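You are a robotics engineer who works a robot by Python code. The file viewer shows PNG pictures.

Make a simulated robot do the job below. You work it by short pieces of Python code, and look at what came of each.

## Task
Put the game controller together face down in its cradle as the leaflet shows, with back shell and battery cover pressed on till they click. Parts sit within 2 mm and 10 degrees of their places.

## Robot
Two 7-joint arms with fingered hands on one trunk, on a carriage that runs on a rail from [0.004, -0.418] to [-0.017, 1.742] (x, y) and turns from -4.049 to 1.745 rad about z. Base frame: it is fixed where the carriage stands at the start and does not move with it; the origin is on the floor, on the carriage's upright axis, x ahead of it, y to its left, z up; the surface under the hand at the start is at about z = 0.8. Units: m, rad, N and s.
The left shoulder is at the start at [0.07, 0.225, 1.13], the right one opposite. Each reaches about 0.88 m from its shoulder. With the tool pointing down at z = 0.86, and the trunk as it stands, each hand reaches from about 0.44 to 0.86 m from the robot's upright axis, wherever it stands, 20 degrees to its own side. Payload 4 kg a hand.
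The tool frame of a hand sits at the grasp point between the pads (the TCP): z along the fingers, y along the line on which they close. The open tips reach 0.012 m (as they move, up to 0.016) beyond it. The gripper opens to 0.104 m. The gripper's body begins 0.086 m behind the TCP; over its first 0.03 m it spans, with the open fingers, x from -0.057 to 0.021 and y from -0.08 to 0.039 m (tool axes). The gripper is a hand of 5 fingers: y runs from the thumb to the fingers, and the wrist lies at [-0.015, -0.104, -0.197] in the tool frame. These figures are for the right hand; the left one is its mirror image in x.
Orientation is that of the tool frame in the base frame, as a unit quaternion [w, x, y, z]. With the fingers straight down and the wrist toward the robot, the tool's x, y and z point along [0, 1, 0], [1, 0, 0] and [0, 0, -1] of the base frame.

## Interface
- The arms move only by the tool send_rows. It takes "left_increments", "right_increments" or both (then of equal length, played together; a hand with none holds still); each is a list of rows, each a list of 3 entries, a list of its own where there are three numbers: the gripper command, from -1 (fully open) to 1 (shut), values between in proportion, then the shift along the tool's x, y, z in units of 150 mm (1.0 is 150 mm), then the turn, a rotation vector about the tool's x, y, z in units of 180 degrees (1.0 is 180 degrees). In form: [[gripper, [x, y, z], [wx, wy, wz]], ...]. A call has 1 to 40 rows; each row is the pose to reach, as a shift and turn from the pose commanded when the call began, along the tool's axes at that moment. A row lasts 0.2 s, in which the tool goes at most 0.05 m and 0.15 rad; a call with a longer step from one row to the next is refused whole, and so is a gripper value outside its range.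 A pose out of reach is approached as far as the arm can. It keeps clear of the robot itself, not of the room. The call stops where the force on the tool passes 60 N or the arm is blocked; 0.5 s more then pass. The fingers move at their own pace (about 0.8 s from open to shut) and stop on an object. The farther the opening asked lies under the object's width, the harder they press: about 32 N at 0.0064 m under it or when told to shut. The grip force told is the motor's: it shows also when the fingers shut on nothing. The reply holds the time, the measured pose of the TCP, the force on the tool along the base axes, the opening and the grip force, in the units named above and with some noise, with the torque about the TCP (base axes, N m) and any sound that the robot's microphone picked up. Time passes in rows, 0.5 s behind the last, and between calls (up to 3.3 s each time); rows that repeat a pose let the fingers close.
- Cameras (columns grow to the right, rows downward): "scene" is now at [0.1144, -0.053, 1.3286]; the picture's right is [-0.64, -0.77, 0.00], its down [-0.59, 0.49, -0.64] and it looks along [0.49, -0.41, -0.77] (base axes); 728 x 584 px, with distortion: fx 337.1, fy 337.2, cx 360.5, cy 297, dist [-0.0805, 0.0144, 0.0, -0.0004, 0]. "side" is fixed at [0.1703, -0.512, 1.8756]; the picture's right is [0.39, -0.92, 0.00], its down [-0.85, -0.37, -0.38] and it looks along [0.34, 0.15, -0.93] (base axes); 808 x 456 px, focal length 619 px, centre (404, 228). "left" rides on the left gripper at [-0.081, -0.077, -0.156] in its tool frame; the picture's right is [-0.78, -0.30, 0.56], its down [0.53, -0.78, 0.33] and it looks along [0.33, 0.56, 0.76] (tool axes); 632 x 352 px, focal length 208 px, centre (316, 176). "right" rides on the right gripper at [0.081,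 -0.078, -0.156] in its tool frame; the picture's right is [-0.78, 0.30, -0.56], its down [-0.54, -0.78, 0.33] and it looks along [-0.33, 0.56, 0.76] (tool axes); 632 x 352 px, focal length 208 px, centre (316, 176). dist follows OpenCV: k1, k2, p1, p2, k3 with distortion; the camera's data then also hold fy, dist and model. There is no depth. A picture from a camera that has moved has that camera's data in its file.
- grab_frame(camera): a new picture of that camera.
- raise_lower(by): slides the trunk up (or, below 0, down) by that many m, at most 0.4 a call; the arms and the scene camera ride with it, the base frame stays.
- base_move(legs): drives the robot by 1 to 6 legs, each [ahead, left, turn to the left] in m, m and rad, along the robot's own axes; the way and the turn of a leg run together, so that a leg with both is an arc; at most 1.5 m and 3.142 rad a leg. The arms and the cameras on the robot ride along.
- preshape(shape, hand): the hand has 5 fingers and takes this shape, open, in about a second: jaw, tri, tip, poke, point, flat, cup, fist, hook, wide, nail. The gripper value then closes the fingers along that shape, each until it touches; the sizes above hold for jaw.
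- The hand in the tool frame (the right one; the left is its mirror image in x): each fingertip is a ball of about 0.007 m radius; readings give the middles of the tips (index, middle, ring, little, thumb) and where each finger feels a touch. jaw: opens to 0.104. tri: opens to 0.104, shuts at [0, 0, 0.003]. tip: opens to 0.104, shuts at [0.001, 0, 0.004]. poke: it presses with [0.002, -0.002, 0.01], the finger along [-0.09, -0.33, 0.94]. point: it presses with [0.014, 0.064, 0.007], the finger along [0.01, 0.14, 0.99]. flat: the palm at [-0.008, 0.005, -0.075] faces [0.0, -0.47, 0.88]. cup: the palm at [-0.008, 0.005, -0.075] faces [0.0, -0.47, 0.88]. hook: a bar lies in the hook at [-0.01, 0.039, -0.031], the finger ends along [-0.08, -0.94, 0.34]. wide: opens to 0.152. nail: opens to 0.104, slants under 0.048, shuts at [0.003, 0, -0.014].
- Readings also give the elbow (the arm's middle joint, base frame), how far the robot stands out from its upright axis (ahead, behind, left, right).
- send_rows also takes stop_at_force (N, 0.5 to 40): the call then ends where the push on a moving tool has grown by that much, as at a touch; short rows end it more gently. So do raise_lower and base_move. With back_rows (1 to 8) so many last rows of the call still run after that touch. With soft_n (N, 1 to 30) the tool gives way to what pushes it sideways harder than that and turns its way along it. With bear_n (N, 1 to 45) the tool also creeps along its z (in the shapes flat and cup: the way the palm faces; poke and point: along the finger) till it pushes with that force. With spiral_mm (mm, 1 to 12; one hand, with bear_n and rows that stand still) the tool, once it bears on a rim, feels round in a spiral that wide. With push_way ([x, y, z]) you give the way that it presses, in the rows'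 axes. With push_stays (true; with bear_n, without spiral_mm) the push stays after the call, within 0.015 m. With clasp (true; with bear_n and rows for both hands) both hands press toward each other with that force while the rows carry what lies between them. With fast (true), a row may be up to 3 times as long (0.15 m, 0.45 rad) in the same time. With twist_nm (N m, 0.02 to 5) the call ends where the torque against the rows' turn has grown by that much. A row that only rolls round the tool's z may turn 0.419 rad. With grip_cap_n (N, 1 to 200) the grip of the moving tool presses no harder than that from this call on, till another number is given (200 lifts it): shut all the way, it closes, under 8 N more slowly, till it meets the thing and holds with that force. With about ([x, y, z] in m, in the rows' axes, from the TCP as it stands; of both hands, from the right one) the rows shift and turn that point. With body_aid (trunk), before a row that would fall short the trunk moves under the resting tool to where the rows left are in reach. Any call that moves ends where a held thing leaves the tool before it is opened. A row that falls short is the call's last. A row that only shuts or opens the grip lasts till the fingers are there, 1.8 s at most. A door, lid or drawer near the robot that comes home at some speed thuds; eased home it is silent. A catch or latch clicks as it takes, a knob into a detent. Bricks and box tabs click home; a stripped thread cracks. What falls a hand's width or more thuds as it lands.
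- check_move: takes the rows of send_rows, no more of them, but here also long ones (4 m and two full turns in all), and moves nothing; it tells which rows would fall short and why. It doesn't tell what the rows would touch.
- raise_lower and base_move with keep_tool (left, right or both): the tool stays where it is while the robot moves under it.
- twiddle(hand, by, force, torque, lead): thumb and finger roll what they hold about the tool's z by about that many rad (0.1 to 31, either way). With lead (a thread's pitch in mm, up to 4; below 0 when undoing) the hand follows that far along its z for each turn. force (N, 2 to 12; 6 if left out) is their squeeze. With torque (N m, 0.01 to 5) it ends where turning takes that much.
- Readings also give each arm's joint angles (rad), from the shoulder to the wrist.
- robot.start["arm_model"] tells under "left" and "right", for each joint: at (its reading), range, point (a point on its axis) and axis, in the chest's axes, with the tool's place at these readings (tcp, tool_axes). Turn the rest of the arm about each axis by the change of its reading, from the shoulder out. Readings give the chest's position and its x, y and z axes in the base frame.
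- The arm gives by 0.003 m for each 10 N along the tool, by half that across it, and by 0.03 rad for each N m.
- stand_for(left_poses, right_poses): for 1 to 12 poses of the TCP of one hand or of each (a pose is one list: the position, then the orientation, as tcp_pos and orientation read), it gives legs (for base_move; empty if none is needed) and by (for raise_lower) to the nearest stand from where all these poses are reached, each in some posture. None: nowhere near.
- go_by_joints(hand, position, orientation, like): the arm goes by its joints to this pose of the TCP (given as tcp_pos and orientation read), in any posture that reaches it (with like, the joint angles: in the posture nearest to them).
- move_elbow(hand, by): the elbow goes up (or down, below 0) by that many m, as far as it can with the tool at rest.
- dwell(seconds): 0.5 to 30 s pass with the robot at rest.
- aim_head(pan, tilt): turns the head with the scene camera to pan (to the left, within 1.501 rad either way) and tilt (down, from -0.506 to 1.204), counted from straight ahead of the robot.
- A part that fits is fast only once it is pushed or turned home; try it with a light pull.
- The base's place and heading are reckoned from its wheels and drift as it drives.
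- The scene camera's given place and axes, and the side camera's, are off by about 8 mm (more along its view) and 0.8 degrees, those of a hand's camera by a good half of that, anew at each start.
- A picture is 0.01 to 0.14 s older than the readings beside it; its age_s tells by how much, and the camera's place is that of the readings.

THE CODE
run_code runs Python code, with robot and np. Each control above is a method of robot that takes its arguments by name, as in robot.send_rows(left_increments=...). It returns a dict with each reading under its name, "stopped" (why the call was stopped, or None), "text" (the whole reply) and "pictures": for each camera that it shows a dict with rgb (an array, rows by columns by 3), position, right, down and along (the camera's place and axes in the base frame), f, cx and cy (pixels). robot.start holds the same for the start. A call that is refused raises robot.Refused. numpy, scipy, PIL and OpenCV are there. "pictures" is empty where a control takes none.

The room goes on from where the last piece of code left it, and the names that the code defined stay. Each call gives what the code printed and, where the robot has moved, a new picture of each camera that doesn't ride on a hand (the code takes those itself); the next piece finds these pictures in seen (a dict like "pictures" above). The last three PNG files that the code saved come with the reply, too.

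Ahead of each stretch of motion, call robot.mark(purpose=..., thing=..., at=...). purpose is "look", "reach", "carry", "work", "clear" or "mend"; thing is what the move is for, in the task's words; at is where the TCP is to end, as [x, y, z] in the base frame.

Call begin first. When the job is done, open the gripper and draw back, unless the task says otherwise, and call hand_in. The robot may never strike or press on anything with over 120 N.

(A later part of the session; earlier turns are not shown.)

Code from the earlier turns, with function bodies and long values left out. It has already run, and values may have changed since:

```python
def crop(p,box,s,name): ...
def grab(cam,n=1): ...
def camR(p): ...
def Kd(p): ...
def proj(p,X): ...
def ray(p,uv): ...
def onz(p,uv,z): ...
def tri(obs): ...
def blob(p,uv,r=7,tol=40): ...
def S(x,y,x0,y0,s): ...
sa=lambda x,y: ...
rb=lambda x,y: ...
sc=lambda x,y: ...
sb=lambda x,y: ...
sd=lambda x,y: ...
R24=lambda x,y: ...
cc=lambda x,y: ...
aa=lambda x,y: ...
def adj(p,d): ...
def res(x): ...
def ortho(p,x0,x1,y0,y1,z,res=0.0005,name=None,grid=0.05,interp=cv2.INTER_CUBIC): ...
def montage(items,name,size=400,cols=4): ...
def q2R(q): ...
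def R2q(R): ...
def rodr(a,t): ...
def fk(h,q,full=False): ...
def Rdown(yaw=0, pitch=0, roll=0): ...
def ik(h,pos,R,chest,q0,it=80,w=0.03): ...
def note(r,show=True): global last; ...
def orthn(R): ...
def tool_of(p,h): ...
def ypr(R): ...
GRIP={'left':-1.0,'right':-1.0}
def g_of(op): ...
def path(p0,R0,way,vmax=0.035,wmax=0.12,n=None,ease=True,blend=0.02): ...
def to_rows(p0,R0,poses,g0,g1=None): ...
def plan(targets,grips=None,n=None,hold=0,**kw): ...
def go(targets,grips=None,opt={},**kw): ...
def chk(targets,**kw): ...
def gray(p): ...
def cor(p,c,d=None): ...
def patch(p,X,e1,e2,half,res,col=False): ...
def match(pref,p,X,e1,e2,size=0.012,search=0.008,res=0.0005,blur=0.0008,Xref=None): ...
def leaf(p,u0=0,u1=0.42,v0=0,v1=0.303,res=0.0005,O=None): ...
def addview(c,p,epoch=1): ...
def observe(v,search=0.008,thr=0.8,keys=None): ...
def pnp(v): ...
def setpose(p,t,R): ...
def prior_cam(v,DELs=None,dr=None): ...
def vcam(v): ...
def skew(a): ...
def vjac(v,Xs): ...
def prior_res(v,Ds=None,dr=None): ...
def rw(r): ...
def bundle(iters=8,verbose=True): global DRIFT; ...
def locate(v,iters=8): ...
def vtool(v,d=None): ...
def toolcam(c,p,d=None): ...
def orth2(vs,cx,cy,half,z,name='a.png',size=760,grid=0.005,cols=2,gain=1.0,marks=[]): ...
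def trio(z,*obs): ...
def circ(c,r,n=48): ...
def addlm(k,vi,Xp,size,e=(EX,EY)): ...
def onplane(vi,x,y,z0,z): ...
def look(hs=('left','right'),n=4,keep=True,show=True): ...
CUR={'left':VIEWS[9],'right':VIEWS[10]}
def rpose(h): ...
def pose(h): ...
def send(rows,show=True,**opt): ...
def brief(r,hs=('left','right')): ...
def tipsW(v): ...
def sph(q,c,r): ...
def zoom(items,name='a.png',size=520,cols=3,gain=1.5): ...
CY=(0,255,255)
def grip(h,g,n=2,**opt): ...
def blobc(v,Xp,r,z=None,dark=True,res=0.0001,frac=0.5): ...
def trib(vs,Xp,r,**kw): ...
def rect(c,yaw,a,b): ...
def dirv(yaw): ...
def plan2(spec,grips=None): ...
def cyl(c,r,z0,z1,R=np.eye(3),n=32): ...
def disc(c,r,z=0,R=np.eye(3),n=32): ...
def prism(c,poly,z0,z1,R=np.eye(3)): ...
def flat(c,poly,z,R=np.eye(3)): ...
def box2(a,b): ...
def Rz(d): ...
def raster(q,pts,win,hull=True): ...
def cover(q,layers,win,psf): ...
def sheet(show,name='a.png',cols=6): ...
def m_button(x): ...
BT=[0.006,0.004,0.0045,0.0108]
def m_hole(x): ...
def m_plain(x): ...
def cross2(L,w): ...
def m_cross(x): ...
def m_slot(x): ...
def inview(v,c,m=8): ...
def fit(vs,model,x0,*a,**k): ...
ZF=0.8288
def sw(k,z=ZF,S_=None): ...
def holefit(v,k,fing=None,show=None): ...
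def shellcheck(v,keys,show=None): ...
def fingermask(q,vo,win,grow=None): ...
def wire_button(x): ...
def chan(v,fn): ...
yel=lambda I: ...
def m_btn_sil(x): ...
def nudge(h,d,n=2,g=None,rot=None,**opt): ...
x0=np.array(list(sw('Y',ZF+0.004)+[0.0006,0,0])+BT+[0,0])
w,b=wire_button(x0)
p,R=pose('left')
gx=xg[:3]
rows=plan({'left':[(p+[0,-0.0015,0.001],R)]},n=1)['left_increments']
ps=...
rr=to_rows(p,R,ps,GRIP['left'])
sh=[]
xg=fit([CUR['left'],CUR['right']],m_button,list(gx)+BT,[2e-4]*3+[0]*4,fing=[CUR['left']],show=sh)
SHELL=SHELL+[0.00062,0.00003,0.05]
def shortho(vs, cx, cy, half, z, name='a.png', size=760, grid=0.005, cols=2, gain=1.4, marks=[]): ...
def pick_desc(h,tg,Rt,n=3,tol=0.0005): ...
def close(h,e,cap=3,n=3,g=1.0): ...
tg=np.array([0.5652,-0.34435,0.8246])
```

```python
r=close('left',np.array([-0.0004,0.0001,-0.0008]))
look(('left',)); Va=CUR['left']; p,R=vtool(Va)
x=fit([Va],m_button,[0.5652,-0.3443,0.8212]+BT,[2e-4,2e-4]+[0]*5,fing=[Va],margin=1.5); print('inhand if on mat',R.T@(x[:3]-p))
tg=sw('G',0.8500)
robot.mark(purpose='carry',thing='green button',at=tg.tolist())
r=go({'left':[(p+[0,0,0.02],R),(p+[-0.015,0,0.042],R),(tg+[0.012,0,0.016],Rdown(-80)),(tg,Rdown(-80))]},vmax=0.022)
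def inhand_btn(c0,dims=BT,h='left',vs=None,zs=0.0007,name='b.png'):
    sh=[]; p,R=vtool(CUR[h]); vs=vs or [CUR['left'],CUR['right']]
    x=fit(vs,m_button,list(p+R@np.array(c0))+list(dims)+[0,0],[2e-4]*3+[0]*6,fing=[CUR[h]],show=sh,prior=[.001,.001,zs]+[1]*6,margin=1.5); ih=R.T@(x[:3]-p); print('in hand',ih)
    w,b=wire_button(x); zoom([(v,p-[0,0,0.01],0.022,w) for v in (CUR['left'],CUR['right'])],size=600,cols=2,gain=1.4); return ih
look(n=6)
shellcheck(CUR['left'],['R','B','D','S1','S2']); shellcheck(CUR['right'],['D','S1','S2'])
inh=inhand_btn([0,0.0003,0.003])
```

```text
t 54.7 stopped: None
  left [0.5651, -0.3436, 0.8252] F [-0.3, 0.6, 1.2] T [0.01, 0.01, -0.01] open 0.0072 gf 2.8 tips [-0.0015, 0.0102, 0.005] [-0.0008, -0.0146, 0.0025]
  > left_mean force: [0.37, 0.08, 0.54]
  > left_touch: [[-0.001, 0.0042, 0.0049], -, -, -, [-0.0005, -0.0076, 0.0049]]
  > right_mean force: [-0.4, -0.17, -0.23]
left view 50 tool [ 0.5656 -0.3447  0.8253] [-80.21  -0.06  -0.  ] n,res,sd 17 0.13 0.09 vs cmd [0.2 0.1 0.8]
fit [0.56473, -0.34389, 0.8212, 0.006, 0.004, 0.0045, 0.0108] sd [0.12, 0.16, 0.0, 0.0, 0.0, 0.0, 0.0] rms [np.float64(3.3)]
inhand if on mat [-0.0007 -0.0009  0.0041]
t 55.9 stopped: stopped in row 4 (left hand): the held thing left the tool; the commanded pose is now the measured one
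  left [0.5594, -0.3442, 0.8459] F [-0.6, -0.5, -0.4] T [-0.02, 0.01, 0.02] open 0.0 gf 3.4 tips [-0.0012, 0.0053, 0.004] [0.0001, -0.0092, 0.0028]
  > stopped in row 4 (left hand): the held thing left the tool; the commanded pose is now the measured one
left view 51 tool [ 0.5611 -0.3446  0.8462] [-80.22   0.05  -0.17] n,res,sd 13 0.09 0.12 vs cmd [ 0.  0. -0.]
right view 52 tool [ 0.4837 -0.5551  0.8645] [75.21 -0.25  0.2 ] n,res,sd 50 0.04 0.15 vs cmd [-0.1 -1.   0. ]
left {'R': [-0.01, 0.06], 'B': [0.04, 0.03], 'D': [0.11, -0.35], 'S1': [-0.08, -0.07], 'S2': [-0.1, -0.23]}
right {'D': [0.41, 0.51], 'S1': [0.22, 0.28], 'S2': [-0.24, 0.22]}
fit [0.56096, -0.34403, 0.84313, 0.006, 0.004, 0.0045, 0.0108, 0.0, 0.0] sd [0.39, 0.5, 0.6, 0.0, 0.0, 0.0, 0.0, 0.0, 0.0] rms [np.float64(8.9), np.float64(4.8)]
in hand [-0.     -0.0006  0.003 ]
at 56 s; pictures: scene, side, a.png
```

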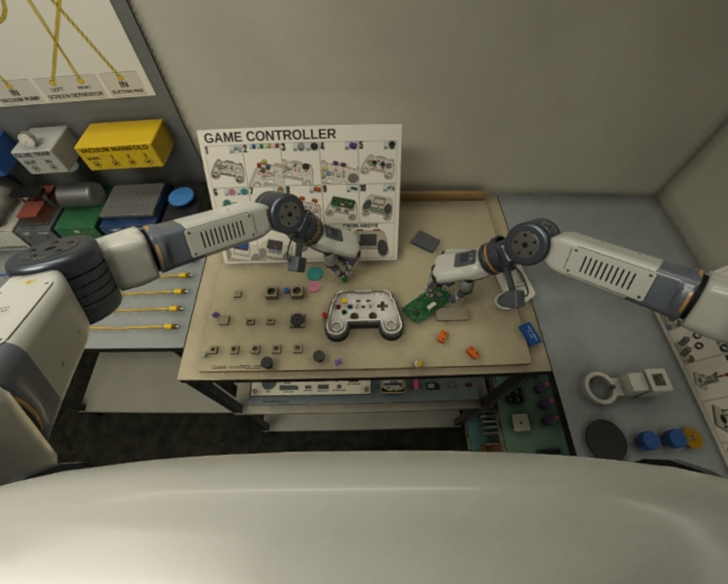

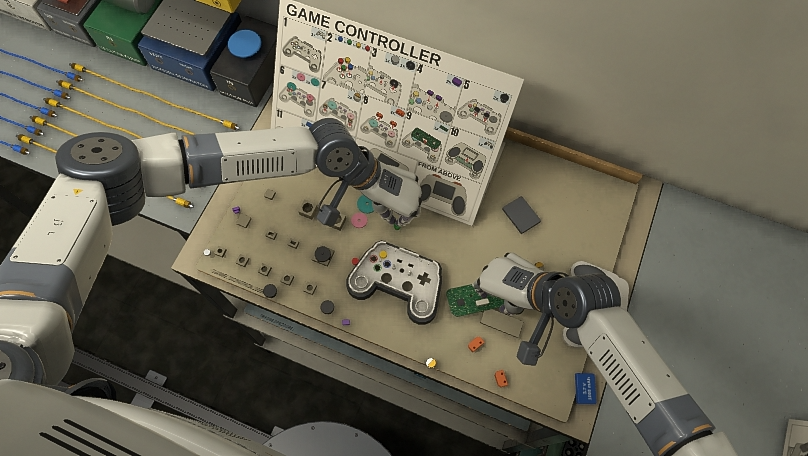

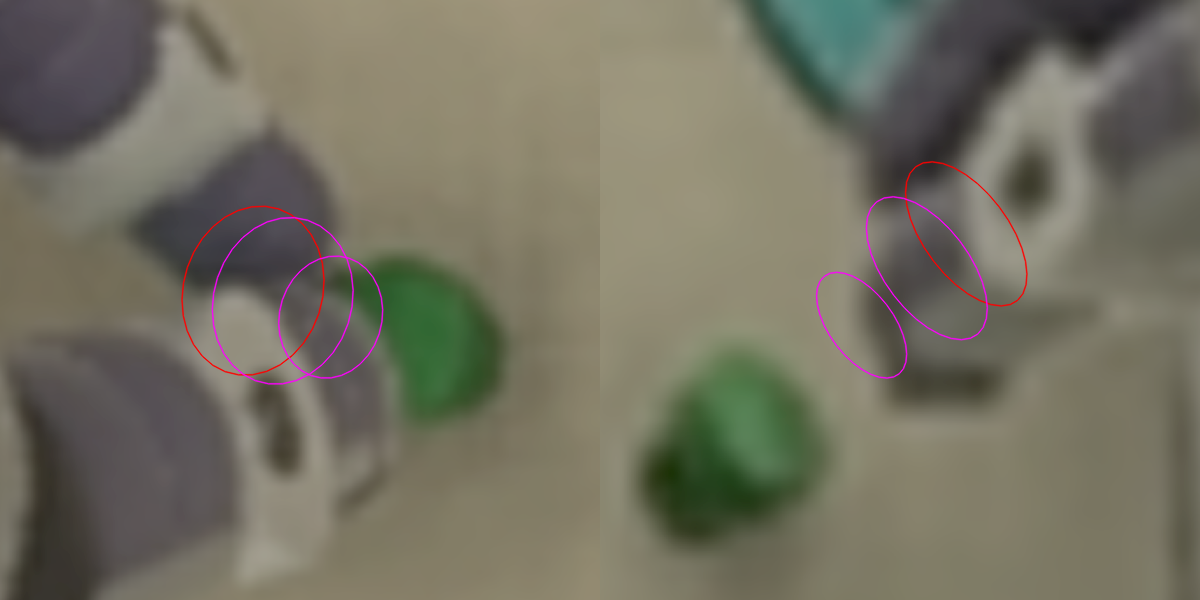

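```python
xg=fit([CUR['left'],CUR['right']],m_button,[0.565,-0.344,0.8212]+BT,[2e-4]*2+[0]*5,fing=[CUR['left']])
tg=np.array([xg[0],xg[1],0.8226])
robot.mark(purpose='mend',thing='green button',at=tg.tolist())
r=go({'left':[(tg+[0,0,0.016],Rdown(-80))]},grips={'left':g_of(0.021)},n=2)
look(('left',))
xg=fit([CUR['left']],m_button,xg,[2e-4]*2+[0]*5,fing=[CUR['left']]); tg[:2]=xg[:2]
r=go({'left':[(tg,Rdown(-80))]},n=4,opt=dict(stop_at_force=2))
look(('left',)); print((tg-vtool(CUR['left'])[0])*1000)
```

```text
fit [0.56183, -0.34484, 0.8212, 0.006, 0.004, 0.0045, 0.0108] sd [0.08, 0.08, 0.0, 0.0, 0.0, 0.0, 0.0] rms [np.float64(4.0), np.float64(5.3)]
t 56.8 stopped: None
  left [0.5621, -0.343, 0.8399] F [-0.6, 0.0, 0.0] T [0.0, 0.04, 0.0] open 0.0195 gf 0.0 tips [-0.0002, 0.0171, 0.0038] [-0.0001, -0.0185, 0.0034]
left view 53 tool [ 0.5623 -0.3443  0.8395] [-80.19  -0.01  -0.02] n,res,sd 14 0.12 0.1 vs cmd [0.4 0.6 0.9]
fit [0.56193, -0.34479, 0.8212, 0.006, 0.004, 0.0045, 0.0108] sd [0.09, 0.08, 0.0, 0.0, 0.0, 0.0, 0.0] rms [np.float64(4.0)]
t 58.1 stopped: None
  left [0.5626, -0.3446, 0.8241] F [-0.3, 0.0, -0.4] T [0.02, 0.0, -0.01] open 0.0203 gf 0.1 tips [-0.0002, 0.0171, 0.0038] [-0.0001, -0.0185, 0.0034]
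left view 54 tool [ 0.563  -0.3451  0.8233] [-79.72  -0.11   0.41] n,res,sd 15 0.12 0.12 vs cmd [1.5 0.3 1.5]
[-1.1034  0.3021 -0.6512]
at 58 s; pictures: scene, side
```

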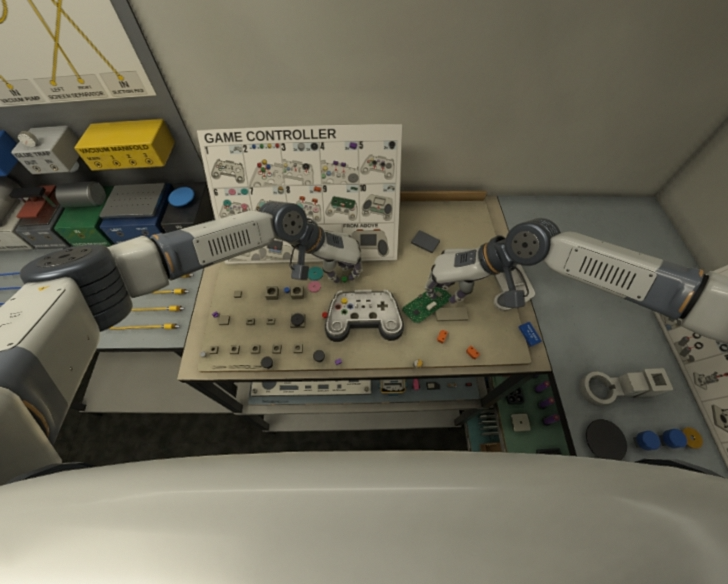

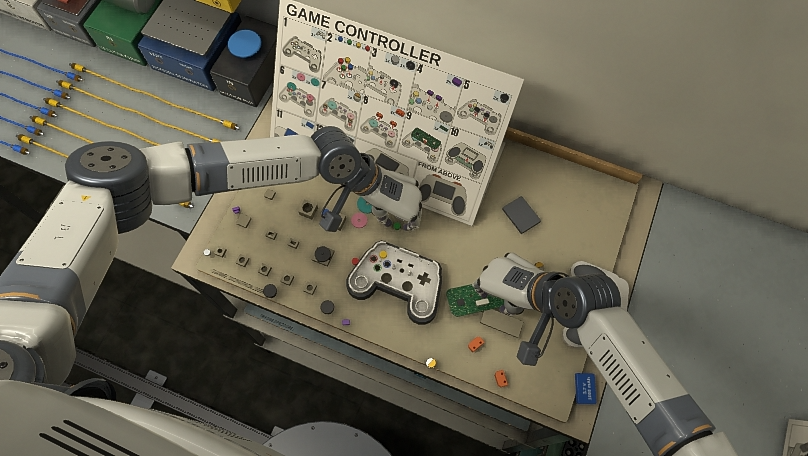

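```python
r=close('left',np.array([-0.0004,0.0002,-0.0003]))
look(('left',)); Va=CUR['left']; p,R=vtool(Va)
x=fit([Va],m_button,[xg[0],xg[1],0.8212]+BT,[2e-4,2e-4]+[0]*5,fing=[Va],margin=1.5); inh0=R.T@(x[:3]-p); print('inhand if on mat',inh0)
zoom([(Va,p-[0,0,0.005],0.022,wire_button(x)[0])],size=500,cols=1)
```

```text
t 59.5 stopped: None
  left [0.5621, -0.3446, 0.8221] F [0.0, 0.4, -0.2] T [-0.01, 0.01, -0.03] open 0.0116 gf 2.8 tips [-0.0014, 0.0134, 0.0036] [0.0002, -0.012, 0.0028]
  > left_mean force: [0.43, -0.42, 0.05]
  > left_touch: [[-0.0022, 0.007, 0.0036], -, -, -, [-0.0013, -0.0062, 0.0034]]
  > right_mean force: [0.14, 0.16, 0.35]
left view 55 tool [ 0.5618 -0.345   0.8222] [-79.66  -0.1    0.51] n,res,sd 15 0.11 0.12 vs cmd [0.7 0.1 0.8]
fit [0.561, -0.34645, 0.8212, 0.006, 0.004, 0.0045, 0.0108] sd [0.13, 0.16, 0.0, 0.0, 0.0, 0.0, 0.0] rms [np.float64(3.7)]
inhand if on mat [-0.0011  0.0012  0.001 ]
at 59 s; pictures: scene, side, a.png
```

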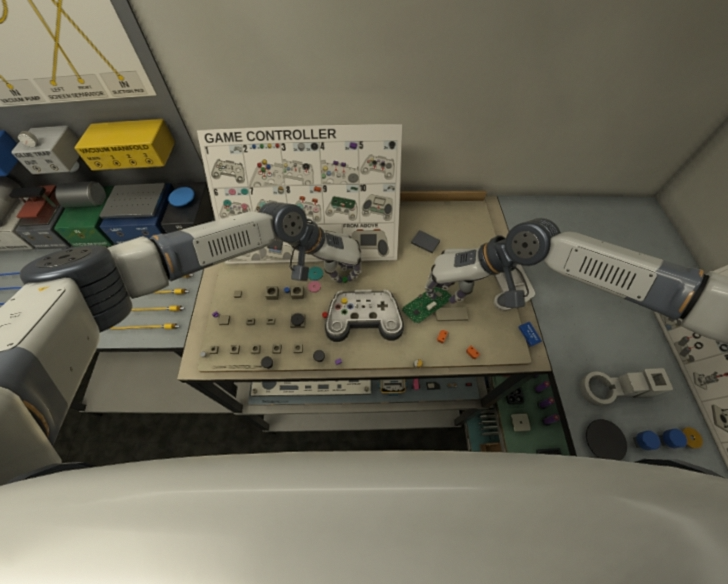

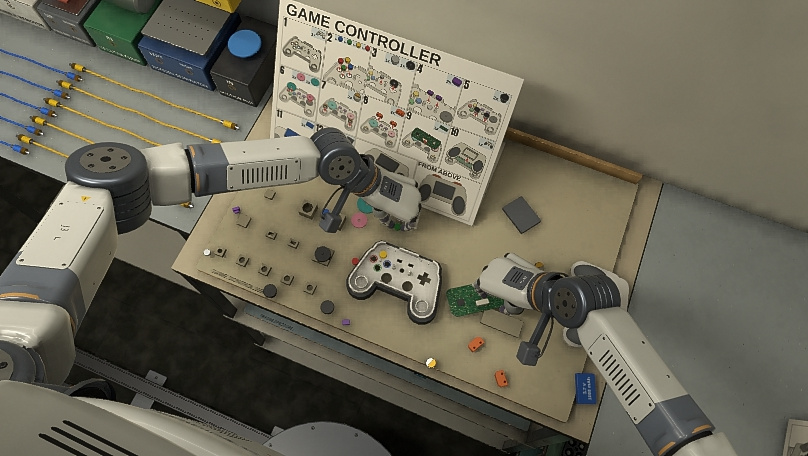

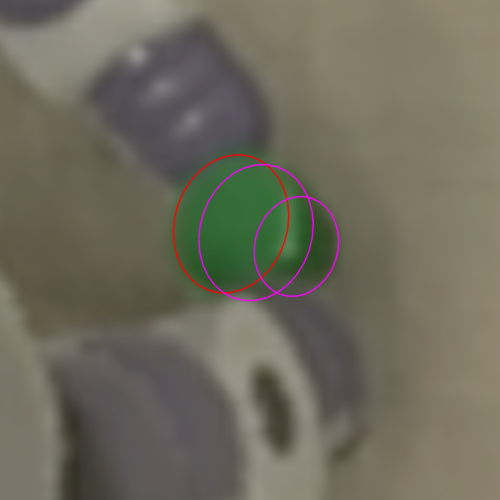

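```python
Rt=Rdown(-80); tg=sw('G')-Rt@inh0; tg[2]=0.8465
robot.mark(purpose='carry',thing='green button',at=tg.tolist())
r=go({'left':[(p+[0,0,0.02],R),(p+[-0.015,0,0.042],R),(tg+[0.012,0,0.018],Rt),(tg,Rt)]},vmax=0.022)
look(n=6)
shellcheck(CUR['left'],['R','B','D','S1','S2']); shellcheck(CUR['right'],['D','S1','S2'])
inh=inhand_btn(inh0)
print((vtool(CUR['left'])[0]+vtool(CUR['left'])[1]@inh-sw('G'))*1000)
```

```text
t 61.5 stopped: None
  left [0.4702, -0.3441, 0.8466] F [-0.9, 0.0, 0.0] T [0.03, 0.01, 0.01] open 0.0116 gf 2.9 tips [-0.0014, 0.0134, 0.0036] [0.0002, -0.012, 0.0028]
  > left_touch: [[-0.0017, 0.0069, 0.0034], -, -, -, [-0.0012, -0.0056, 0.0029]]
left view 56 tool [ 0.4708 -0.3445  0.8474] [-80.07   0.13  -0.18] n,res,sd 10 0.12 0.2 vs cmd [-0.8 -0.5  0.9]
right view 57 tool [ 0.4829 -0.555   0.865 ] [75.21 -0.25  0.14] n,res,sd 68 0.03 0.12 vs cmd [-1.  -0.9  0.5]
code31:61: RuntimeWarning: divide by zero encountered in scalar divide
  d=-np.linalg.solve(Hs,g); d*=min(1,6/np.abs(d).max()); x[free]+=d*steps[free]
left {'R': [0.0, 0.0], 'B': [-0.24, 0.25], 'D': [0.53, -0.15], 'S1': [-0.06, -0.03], 'S2': [0.02, 0.04]}
right {'D': [0.27, 0.68], 'S1': [0.06, 0.04], 'S2': [-0.25, 0.19]}
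fit [0.4695, -0.34567, 0.84783, 0.006, 0.004, 0.0045, 0.0108, 0.0, 0.0] sd [0.14, 0.16, 0.23, 0.0, 0.0, 0.0, 0.0, 0.0, 0.0] rms [np.float64(5.5), np.float64(8.2)]
in hand [-0.0015  0.0009 -0.0004]
[-1.7219 -0.1307 19.0255]
at 62 s; pictures: scene, side, a.png
```

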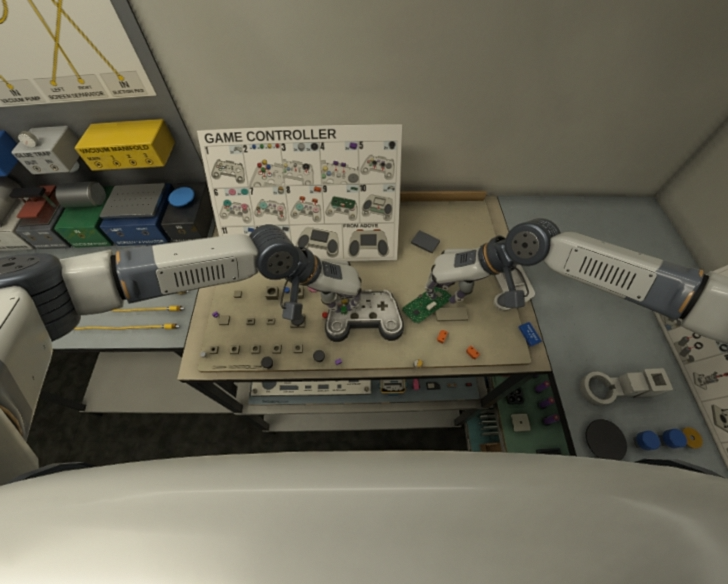

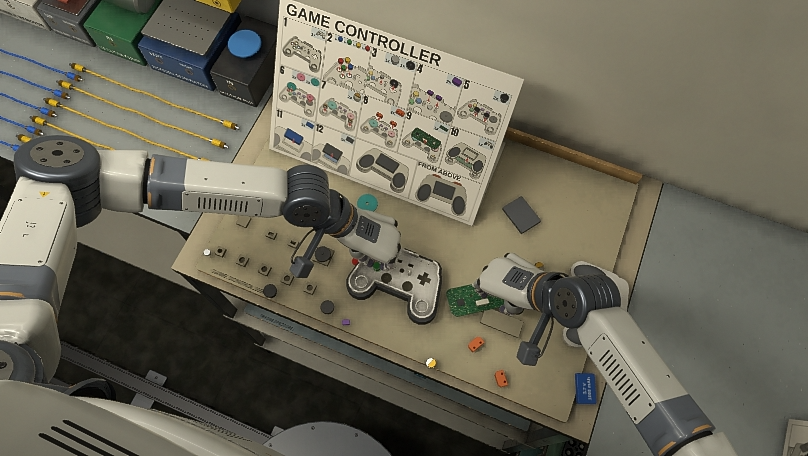

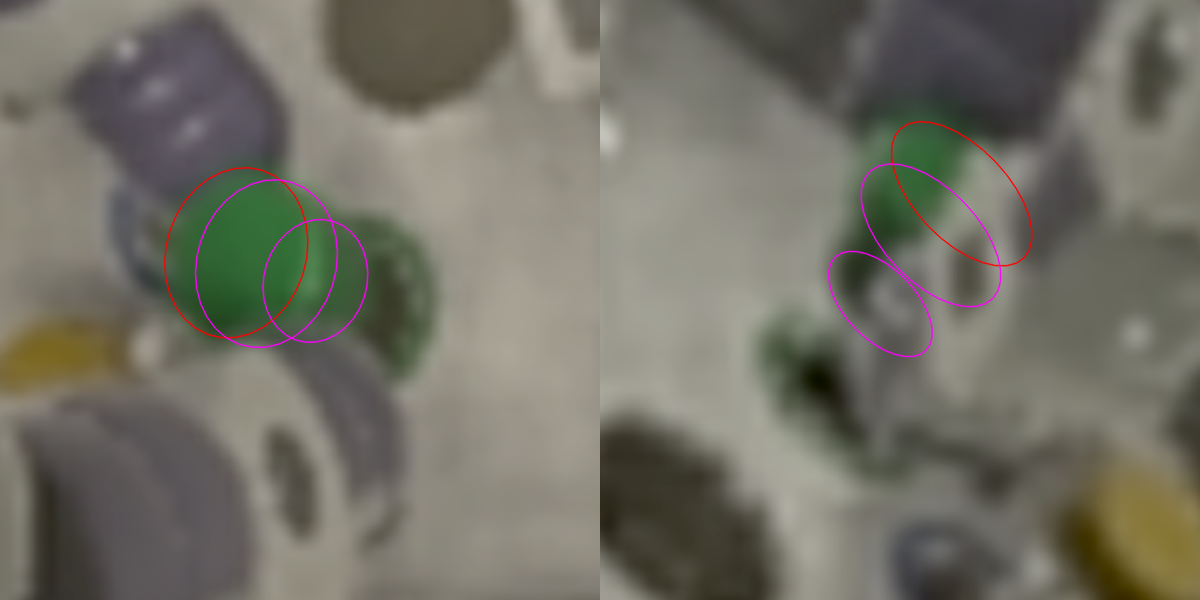

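```python
inh=np.array([-0.001,0.0013,0.0007])
def place_step(h,inh,target,z,Rt=None,n=3,both=False,**opt):
    p,R=pose(h); Rt=R if Rt is None else Rt
    tg=np.array(target)-Rt@inh; tg[2]=z
    r=send({h+'_increments':to_rows(p,R,path(p,R,[(tg+[0,0,(p[2]-z)*0.5],Rt),(tg,Rt)],n=n,ease=False,blend=0),GRIP[h])},**opt)
    look(('left','right') if both else (h,)); p,R=vtool(CUR[h]); e=np.array(target)-(p+R@inh); print('part err',(e[:2]*1000).round(2),'z',round(p[2],4)); return e
robot.mark(purpose='carry',thing='green button',at=list(sw('G',0.841)))
e=place_step('left',inh,sw('G'),0.8412,stop_at_force=2)
shellcheck(CUR['left'],['D','S1','S2'])
p,R=vtool(CUR['left'])
x=fit([CUR['left']],m_button,list(p+R@inh)+BT,[2e-4,2e-4]+[0]*5,fing=[CUR['left']],margin=1.5); print((x[:3]-sw('G'))*1000)
zoom([(CUR['left'],p-[0,0,0.008],0.022,wire_button(x)[0]+[(circ(sw('G'),0.0051),CY),(circ(sw('G'),0.0073),CY)])],size=600,cols=1)
```

```text
t 62.6 stopped: None
  left [0.4727, -0.3437, 0.8413] F [0.0, -0.5, 0.2] T [0.01, 0.01, 0.0] open 0.0116 gf 2.6 tips [-0.0009, 0.013, 0.0027] [0.0002, -0.012, 0.0028]
  > left_touch: [[-0.0021, 0.0069, 0.0038], -, -, -, [-0.0015, -0.0057, 0.0028]]
left view 58 tool [ 0.4728 -0.3445  0.8403] [-80.14   0.08  -0.24] n,res,sd 10 0.09 0.18 vs cmd [ 0.1 -0.9 -0. ]
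part err [-0.83  0.45] z 0.8403
left {'D': [0.51, -0.21], 'S1': [0.24, 0.12], 'S2': [0.31, 0.07]}
fit [0.47199, -0.34612, 0.83961, 0.006, 0.004, 0.0045, 0.0108] sd [0.15, 0.18, 0.0, 0.0, 0.0, 0.0, 0.0] rms [np.float64(5.0)]
[ 0.7732 -0.5814 10.8076]
at 63 s; pictures: scene, side, a.png
```

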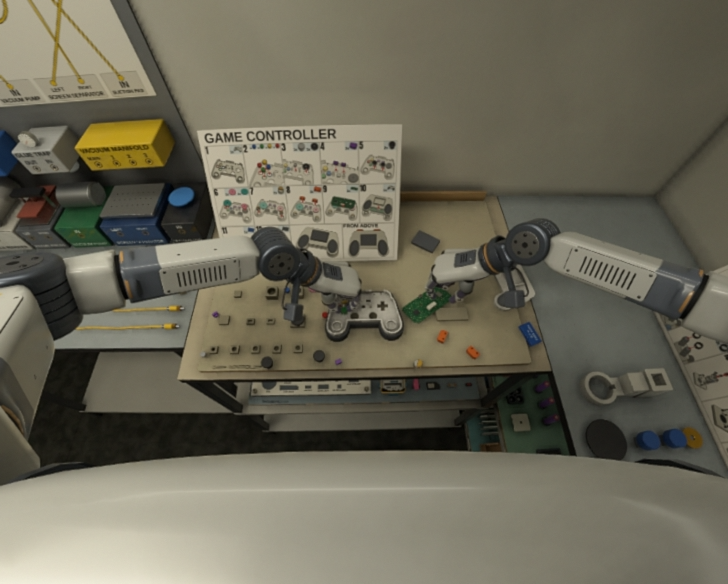

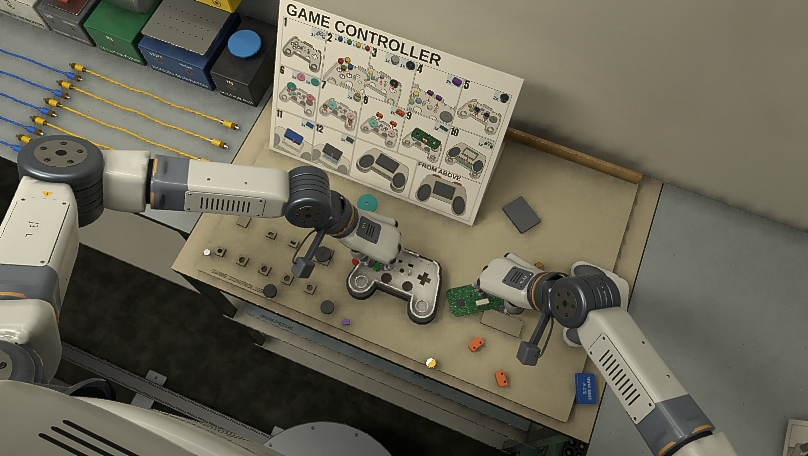

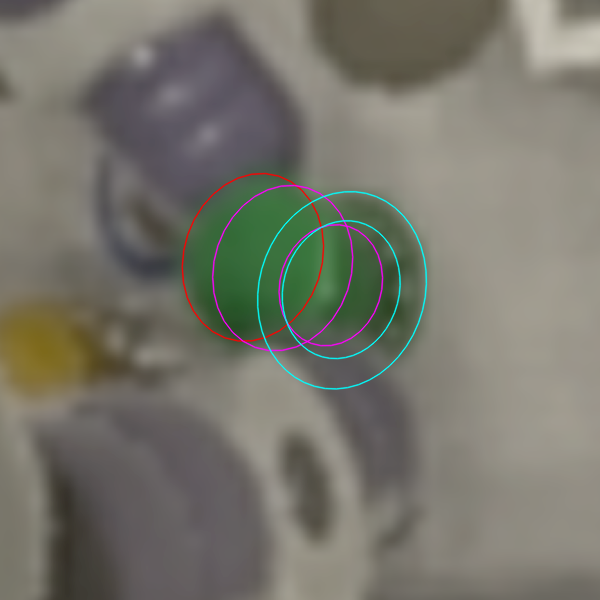

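```python
r=nudge('left',[-0.0005,0.0006,-0.0003],n=2)
look(('left',)); shellcheck(CUR['left'],['D','S1','S2'])
p,R=vtool(CUR['left'])
x=fit([CUR['left']],m_button,list(p+R@inh)+BT,[2e-4,2e-4]+[0]*5,fing=[CUR['left']],margin=1.5); print((x[:3]-sw('G'))*1000)
zoom([(CUR['left'],p-[0,0,0.008],0.022,wire_button(x)[0]+[(circ(sw('G'),0.0051),CY),(circ(sw('G'),0.0073),CY)])],size=600,cols=1)
```

```text
t 63.5 stopped: None
  left [0.4717, -0.3424, 0.8413] F [0.4, 0.3, 0.7] T [-0.04, -0.01, -0.01] open 0.0085 gf 3.6 tips [-0.0008, 0.0138, 0.0032] [-0.0003, -0.0124, 0.0026]
  > left_touch: [[-0.0018, 0.01, 0.006], -, -, -, [-0.0013, -0.0056, 0.0027]]
left view 59 tool [ 0.4715 -0.3431  0.8406] [-80.05   0.13  -0.23] n,res,sd 11 0.2 0.21 vs cmd [-0.7 -0.1  0.6]
left {'D': [0.32, -0.36], 'S1': [-0.04, -0.05], 'S2': [0.04, -0.1]}
fit [0.46996, -0.34481, 0.83993, 0.006, 0.004, 0.0045, 0.0108] sd [0.13, 0.17, 0.0, 0.0, 0.0, 0.0, 0.0] rms [np.float64(5.3)]
[-1.2577  0.7326 11.1283]
at 64 s; pictures: scene, side, a.png
```

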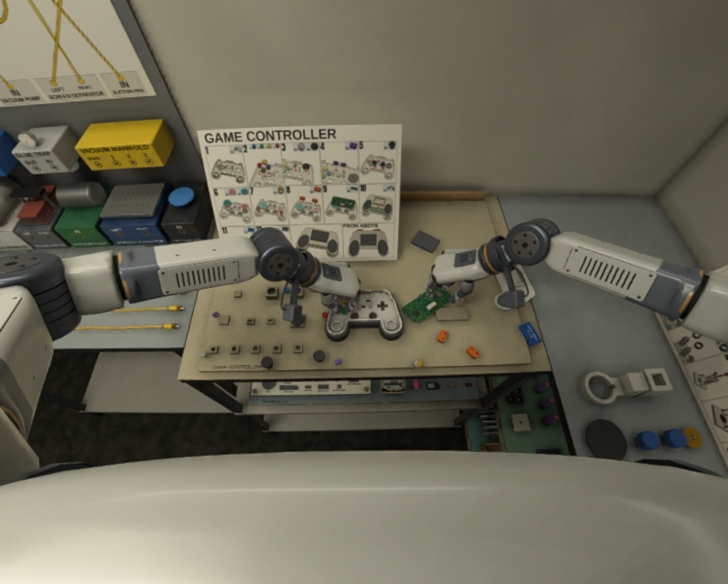

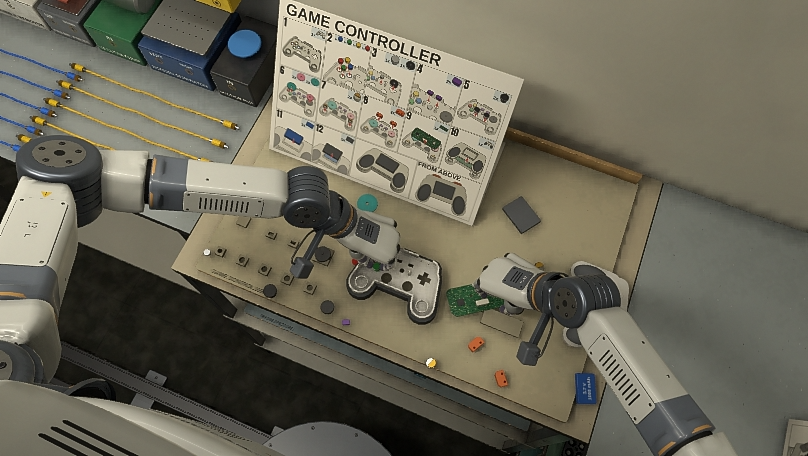

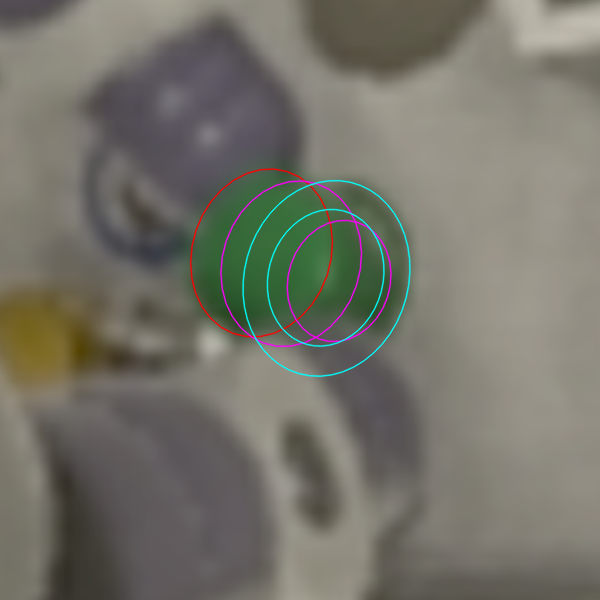

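```python
robot.mark(purpose='clear',thing='green button',at=list(sw('G',0.841)))
r=nudge('left',[0.0003,-0.0002,0.0],n=2,g=g_of(0.0155))
look(n=6)
x0=np.array(list(sw('G',ZF+0.0042))+BT+[0,0]); w,b=wire_button(x0)
zoom([(v,sw('G',0.834),0.03,w[:2]) for v in (CUR['left'],CUR['right'])],size=700,cols=2,gain=1.4)
```

```text
t 64.5 stopped: None
  left [0.4718, -0.3424, 0.8413] F [0.5, 0.9, 0.8] T [0.01, 0.01, -0.01] open 0.0144 gf 0.2 tips [-0.0012, 0.0158, 0.004] [-0.0007, -0.0152, 0.0032]
  > left_touch: [[-0.003, 0.0171, 0.0127], -, -, -, -]
left view 60 tool [ 0.4716 -0.3431  0.8407] [-80.06   0.13  -0.23] n,res,sd 11 0.15 0.2 vs cmd [-0.9  0.1  0.7]
right view 61 tool [ 0.4828 -0.555   0.8651] [75.2  -0.25  0.14] n,res,sd 67 0.03 0.12 vs cmd [-1.  -0.9  0.6]
at 65 s; pictures: scene, side, a.png
```

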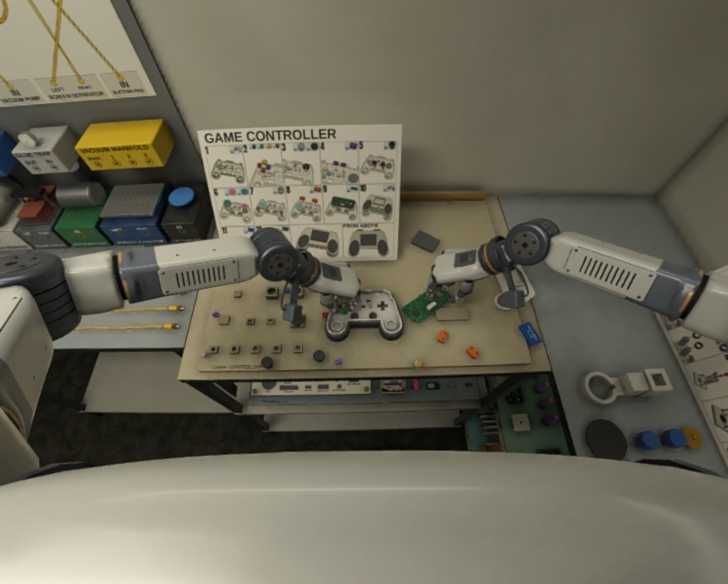

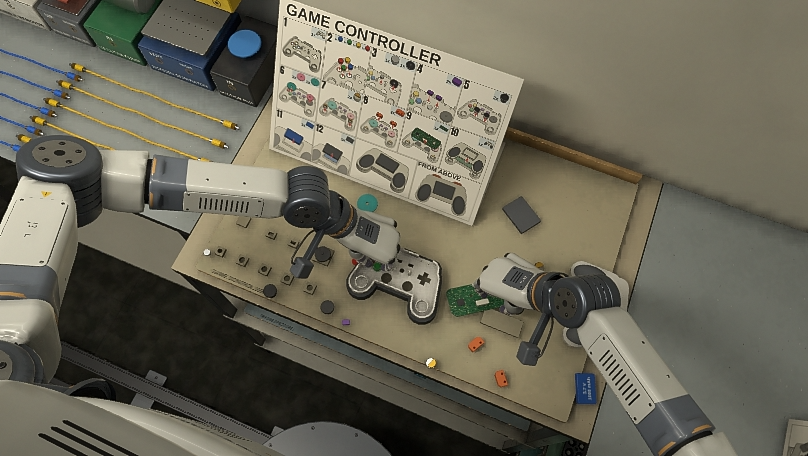

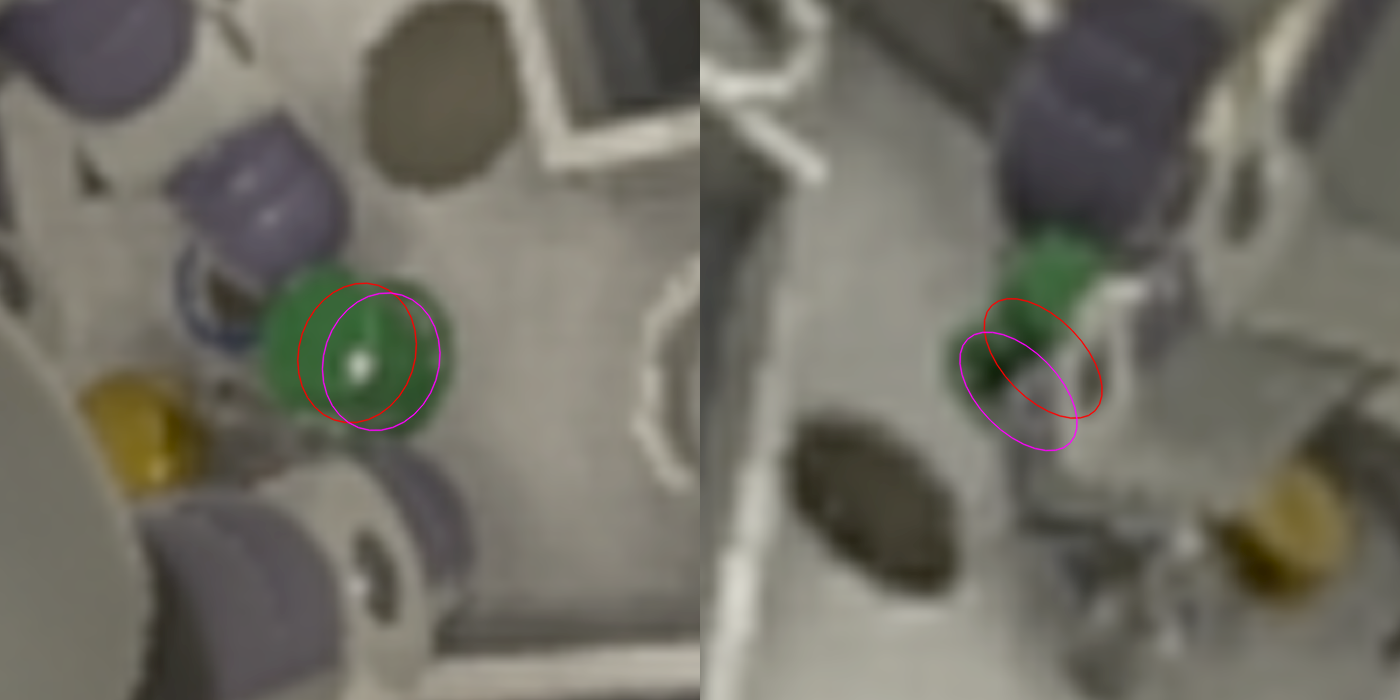

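```python
look(n=16,keep=False)
sh=[]
def m_btn_hole(x):
    h=sw('G')+[x[9],x[10],0]
    return [disc(h,0.00727),disc(h,0.006),disc(h,0.0051)]+m_button(x[:9])
x0=list(sw('G',ZF+0.0108))+BT+[0,0,0,0]
x=fit([CUR['left'],CUR['right']],m_btn_hole,x0,[2e-4]*3+[0]*4+[0.02,0.02,0,0],fing=[CUR['left']],margin=1.5,show=sh,prior=[.002,.002,.0005]+[1]*4+[0.2,0.2,1,1],iters=14)
w,b=wire_button(x[:9]); print('top',(x[:3]-sw('G'))*1000,'bottom',(b-sw('G'))*1000)
x1=fit([CUR['left']],m_btn_hole,x0,[2e-4]*2+[0]*5+[0.02,0.02,0,0],fing=[CUR['left']],margin=1.5,show=sh,prior=[.002,.002,.0005]+[1]*4+[0.2,0.2,1,1],iters=14)
w1,b=wire_button(x1[:9]); print('top',(x1[:3]-sw('G'))*1000,'bottom',(b-sw('G'))*1000)
shellcheck(CUR['left'],['D','S1','S2'])
sheet(sh,'b.png',3)
zoom([(v,sw('G',0.834),0.016,ww) for ww in ([],w+[(circ(sw('G'),0.0051),CY)]) for v in (CUR['left'],CUR['right'])],size=550,cols=2,gain=1.7)
```

```text
left view 61 tool [ 0.4716 -0.3431  0.8407] [-80.06   0.13  -0.23] n,res,sd 11 0.15 0.2 vs cmd [-0.9  0.1  0.7]
right view 61 tool [ 0.4828 -0.555   0.8651] [75.2  -0.25  0.14] n,res,sd 67 0.03 0.12 vs cmd [-1.  -0.9  0.6]
fit [0.47074, -0.34595, 0.83979, 0.006, 0.004, 0.0045, 0.0108, 0.05835, -0.13319, 0.0, 0.0] sd [0.22, 0.21, 0.27, 0.0, 0.0, 0.0, 0.0, 48.88, 54.14, 0.0, 0.0] rms [np.float64(4.7), np.float64(6.0)]
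top [-0.4858 -0.4053 10.9936] bottom [0.9476 0.2226 0.3075]
fit [0.47076, -0.34588, 0.8396, 0.006, 0.004, 0.0045, 0.0108, 0.04932, -0.11676, 0.0, 0.0] sd [0.24, 0.25, 0.0, 0.0, 0.0, 0.0, 0.0, 83.15, 77.7, 0.0, 0.0] rms [np.float64(4.7)]
top [-0.4566 -0.3398 10.8   ] bottom [0.801  0.1914 0.0866]
left {'D': [0.29, -0.18], 'S1': [-0.04, -0.02], 'S2': [0.03, -0.11]}
at 65 s; pictures: b.png, a.png
```

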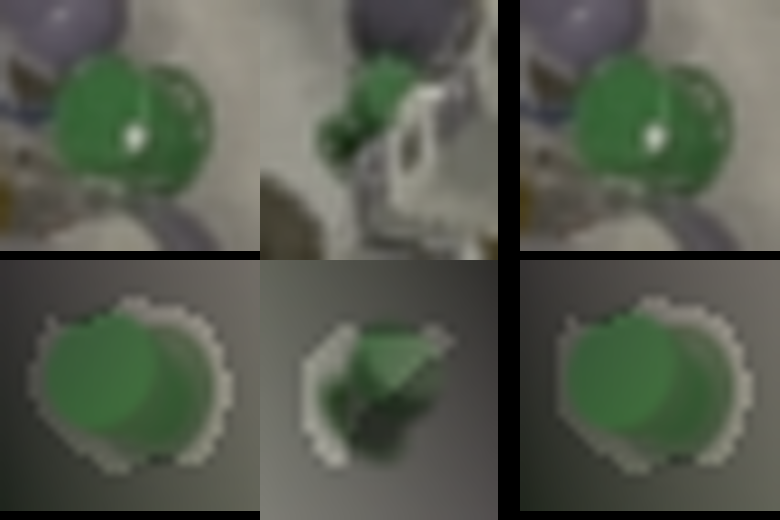

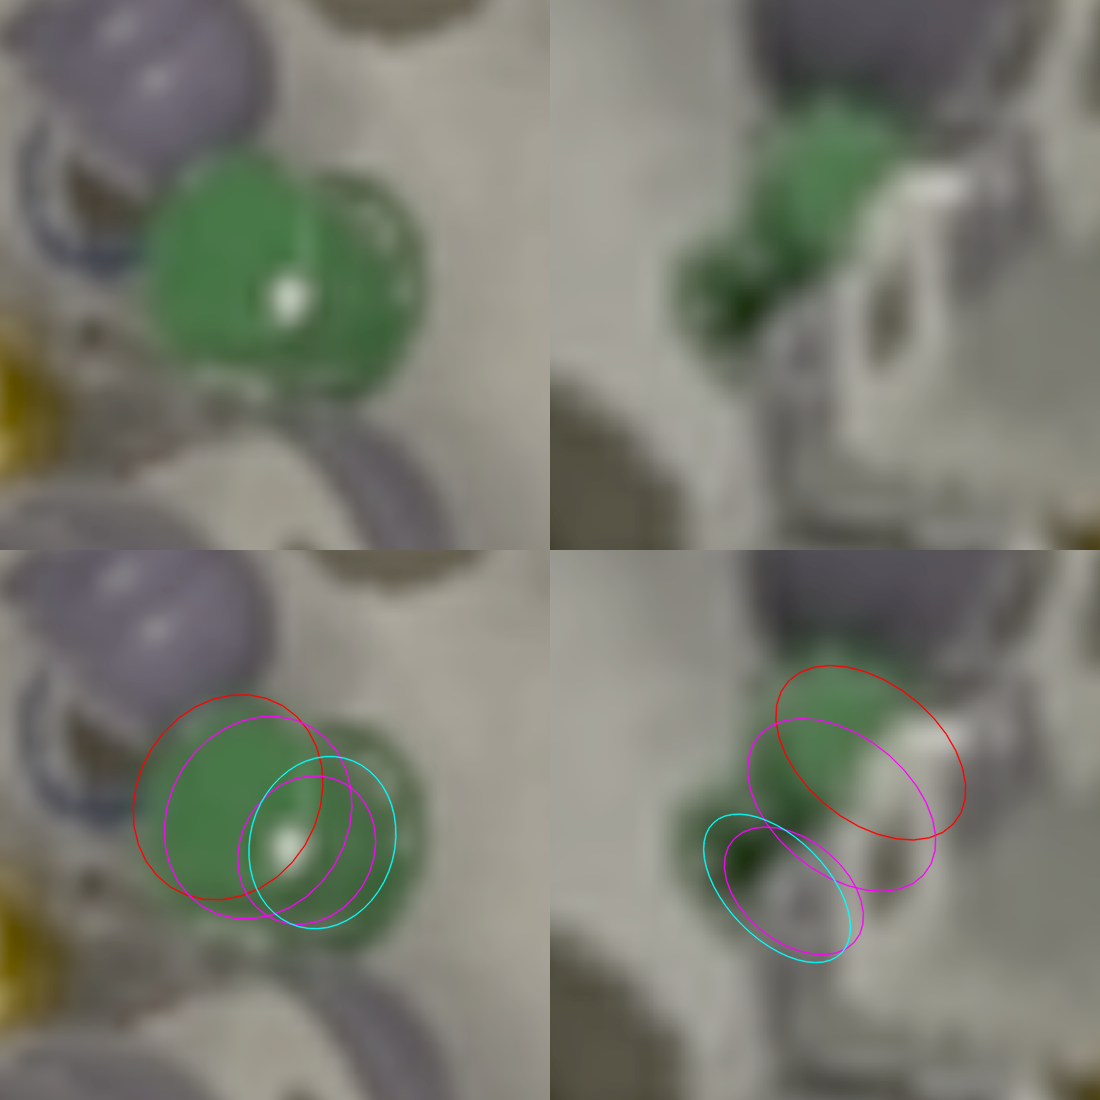

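```python
robot.mark(purpose='mend',thing='green button',at=[0.4718,-0.3443,0.842])
r=nudge('left',[0.0003,-0.0008,0.0018],n=2)
look(n=10)
sh=[]
x=fit([CUR['left'],CUR['right']],m_btn_hole,x0,[2e-4]*3+[0]*4+[0.02,0.02,0,0],fing=[CUR['left']],margin=1.5,show=sh,prior=[.002,.002,.002]+[1]*4+[0.2,0.2,1,1],iters=14)
w,b=wire_button(x[:9]); print('top',(x[:3]-sw('G'))*1000,'bottom',(b-sw('G'))*1000)
zoom([(v,sw('G',0.834),0.016,ww) for ww in ([],w+[(circ(sw('G'),0.0051),CY)]) for v in (CUR['left'],CUR['right'])],size=550,cols=2,gain=1.7)
```

```text
t 65.4 stopped: None
  left [0.4731, -0.3421, 0.843] F [-0.5, -0.7, 0.3] T [-0.01, 0.02, 0.0] open 0.0151 gf 0.1 tips [0.0008, 0.015, 0.0046] [-0.0003, -0.0159, 0.0036]
left view 62 tool [ 0.4728 -0.3432  0.843 ] [-80.11   0.05  -0.26] n,res,sd 11 0.1 0.2 vs cmd [0.  0.8 1.2]
right view 63 tool [ 0.4829 -0.555   0.8651] [75.21 -0.24  0.14] n,res,sd 67 0.04 0.12 vs cmd [-0.9 -0.9  0.6]
fit [0.472, -0.34565, 0.83996, 0.006, 0.004, 0.0045, 0.0108, 0.0553, 0.02973, 0.0, 0.0] sd [0.19, 0.19, 0.18, 0.0, 0.0, 0.0, 0.0, 40.48, 26.13, 0.0, 0.0] rms [np.float64(5.1), np.float64(7.3)]
top [ 0.7759 -0.1038 11.1575] bottom [0.455  0.4931 0.3788]
at 65 s; pictures: scene, side, a.png
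```

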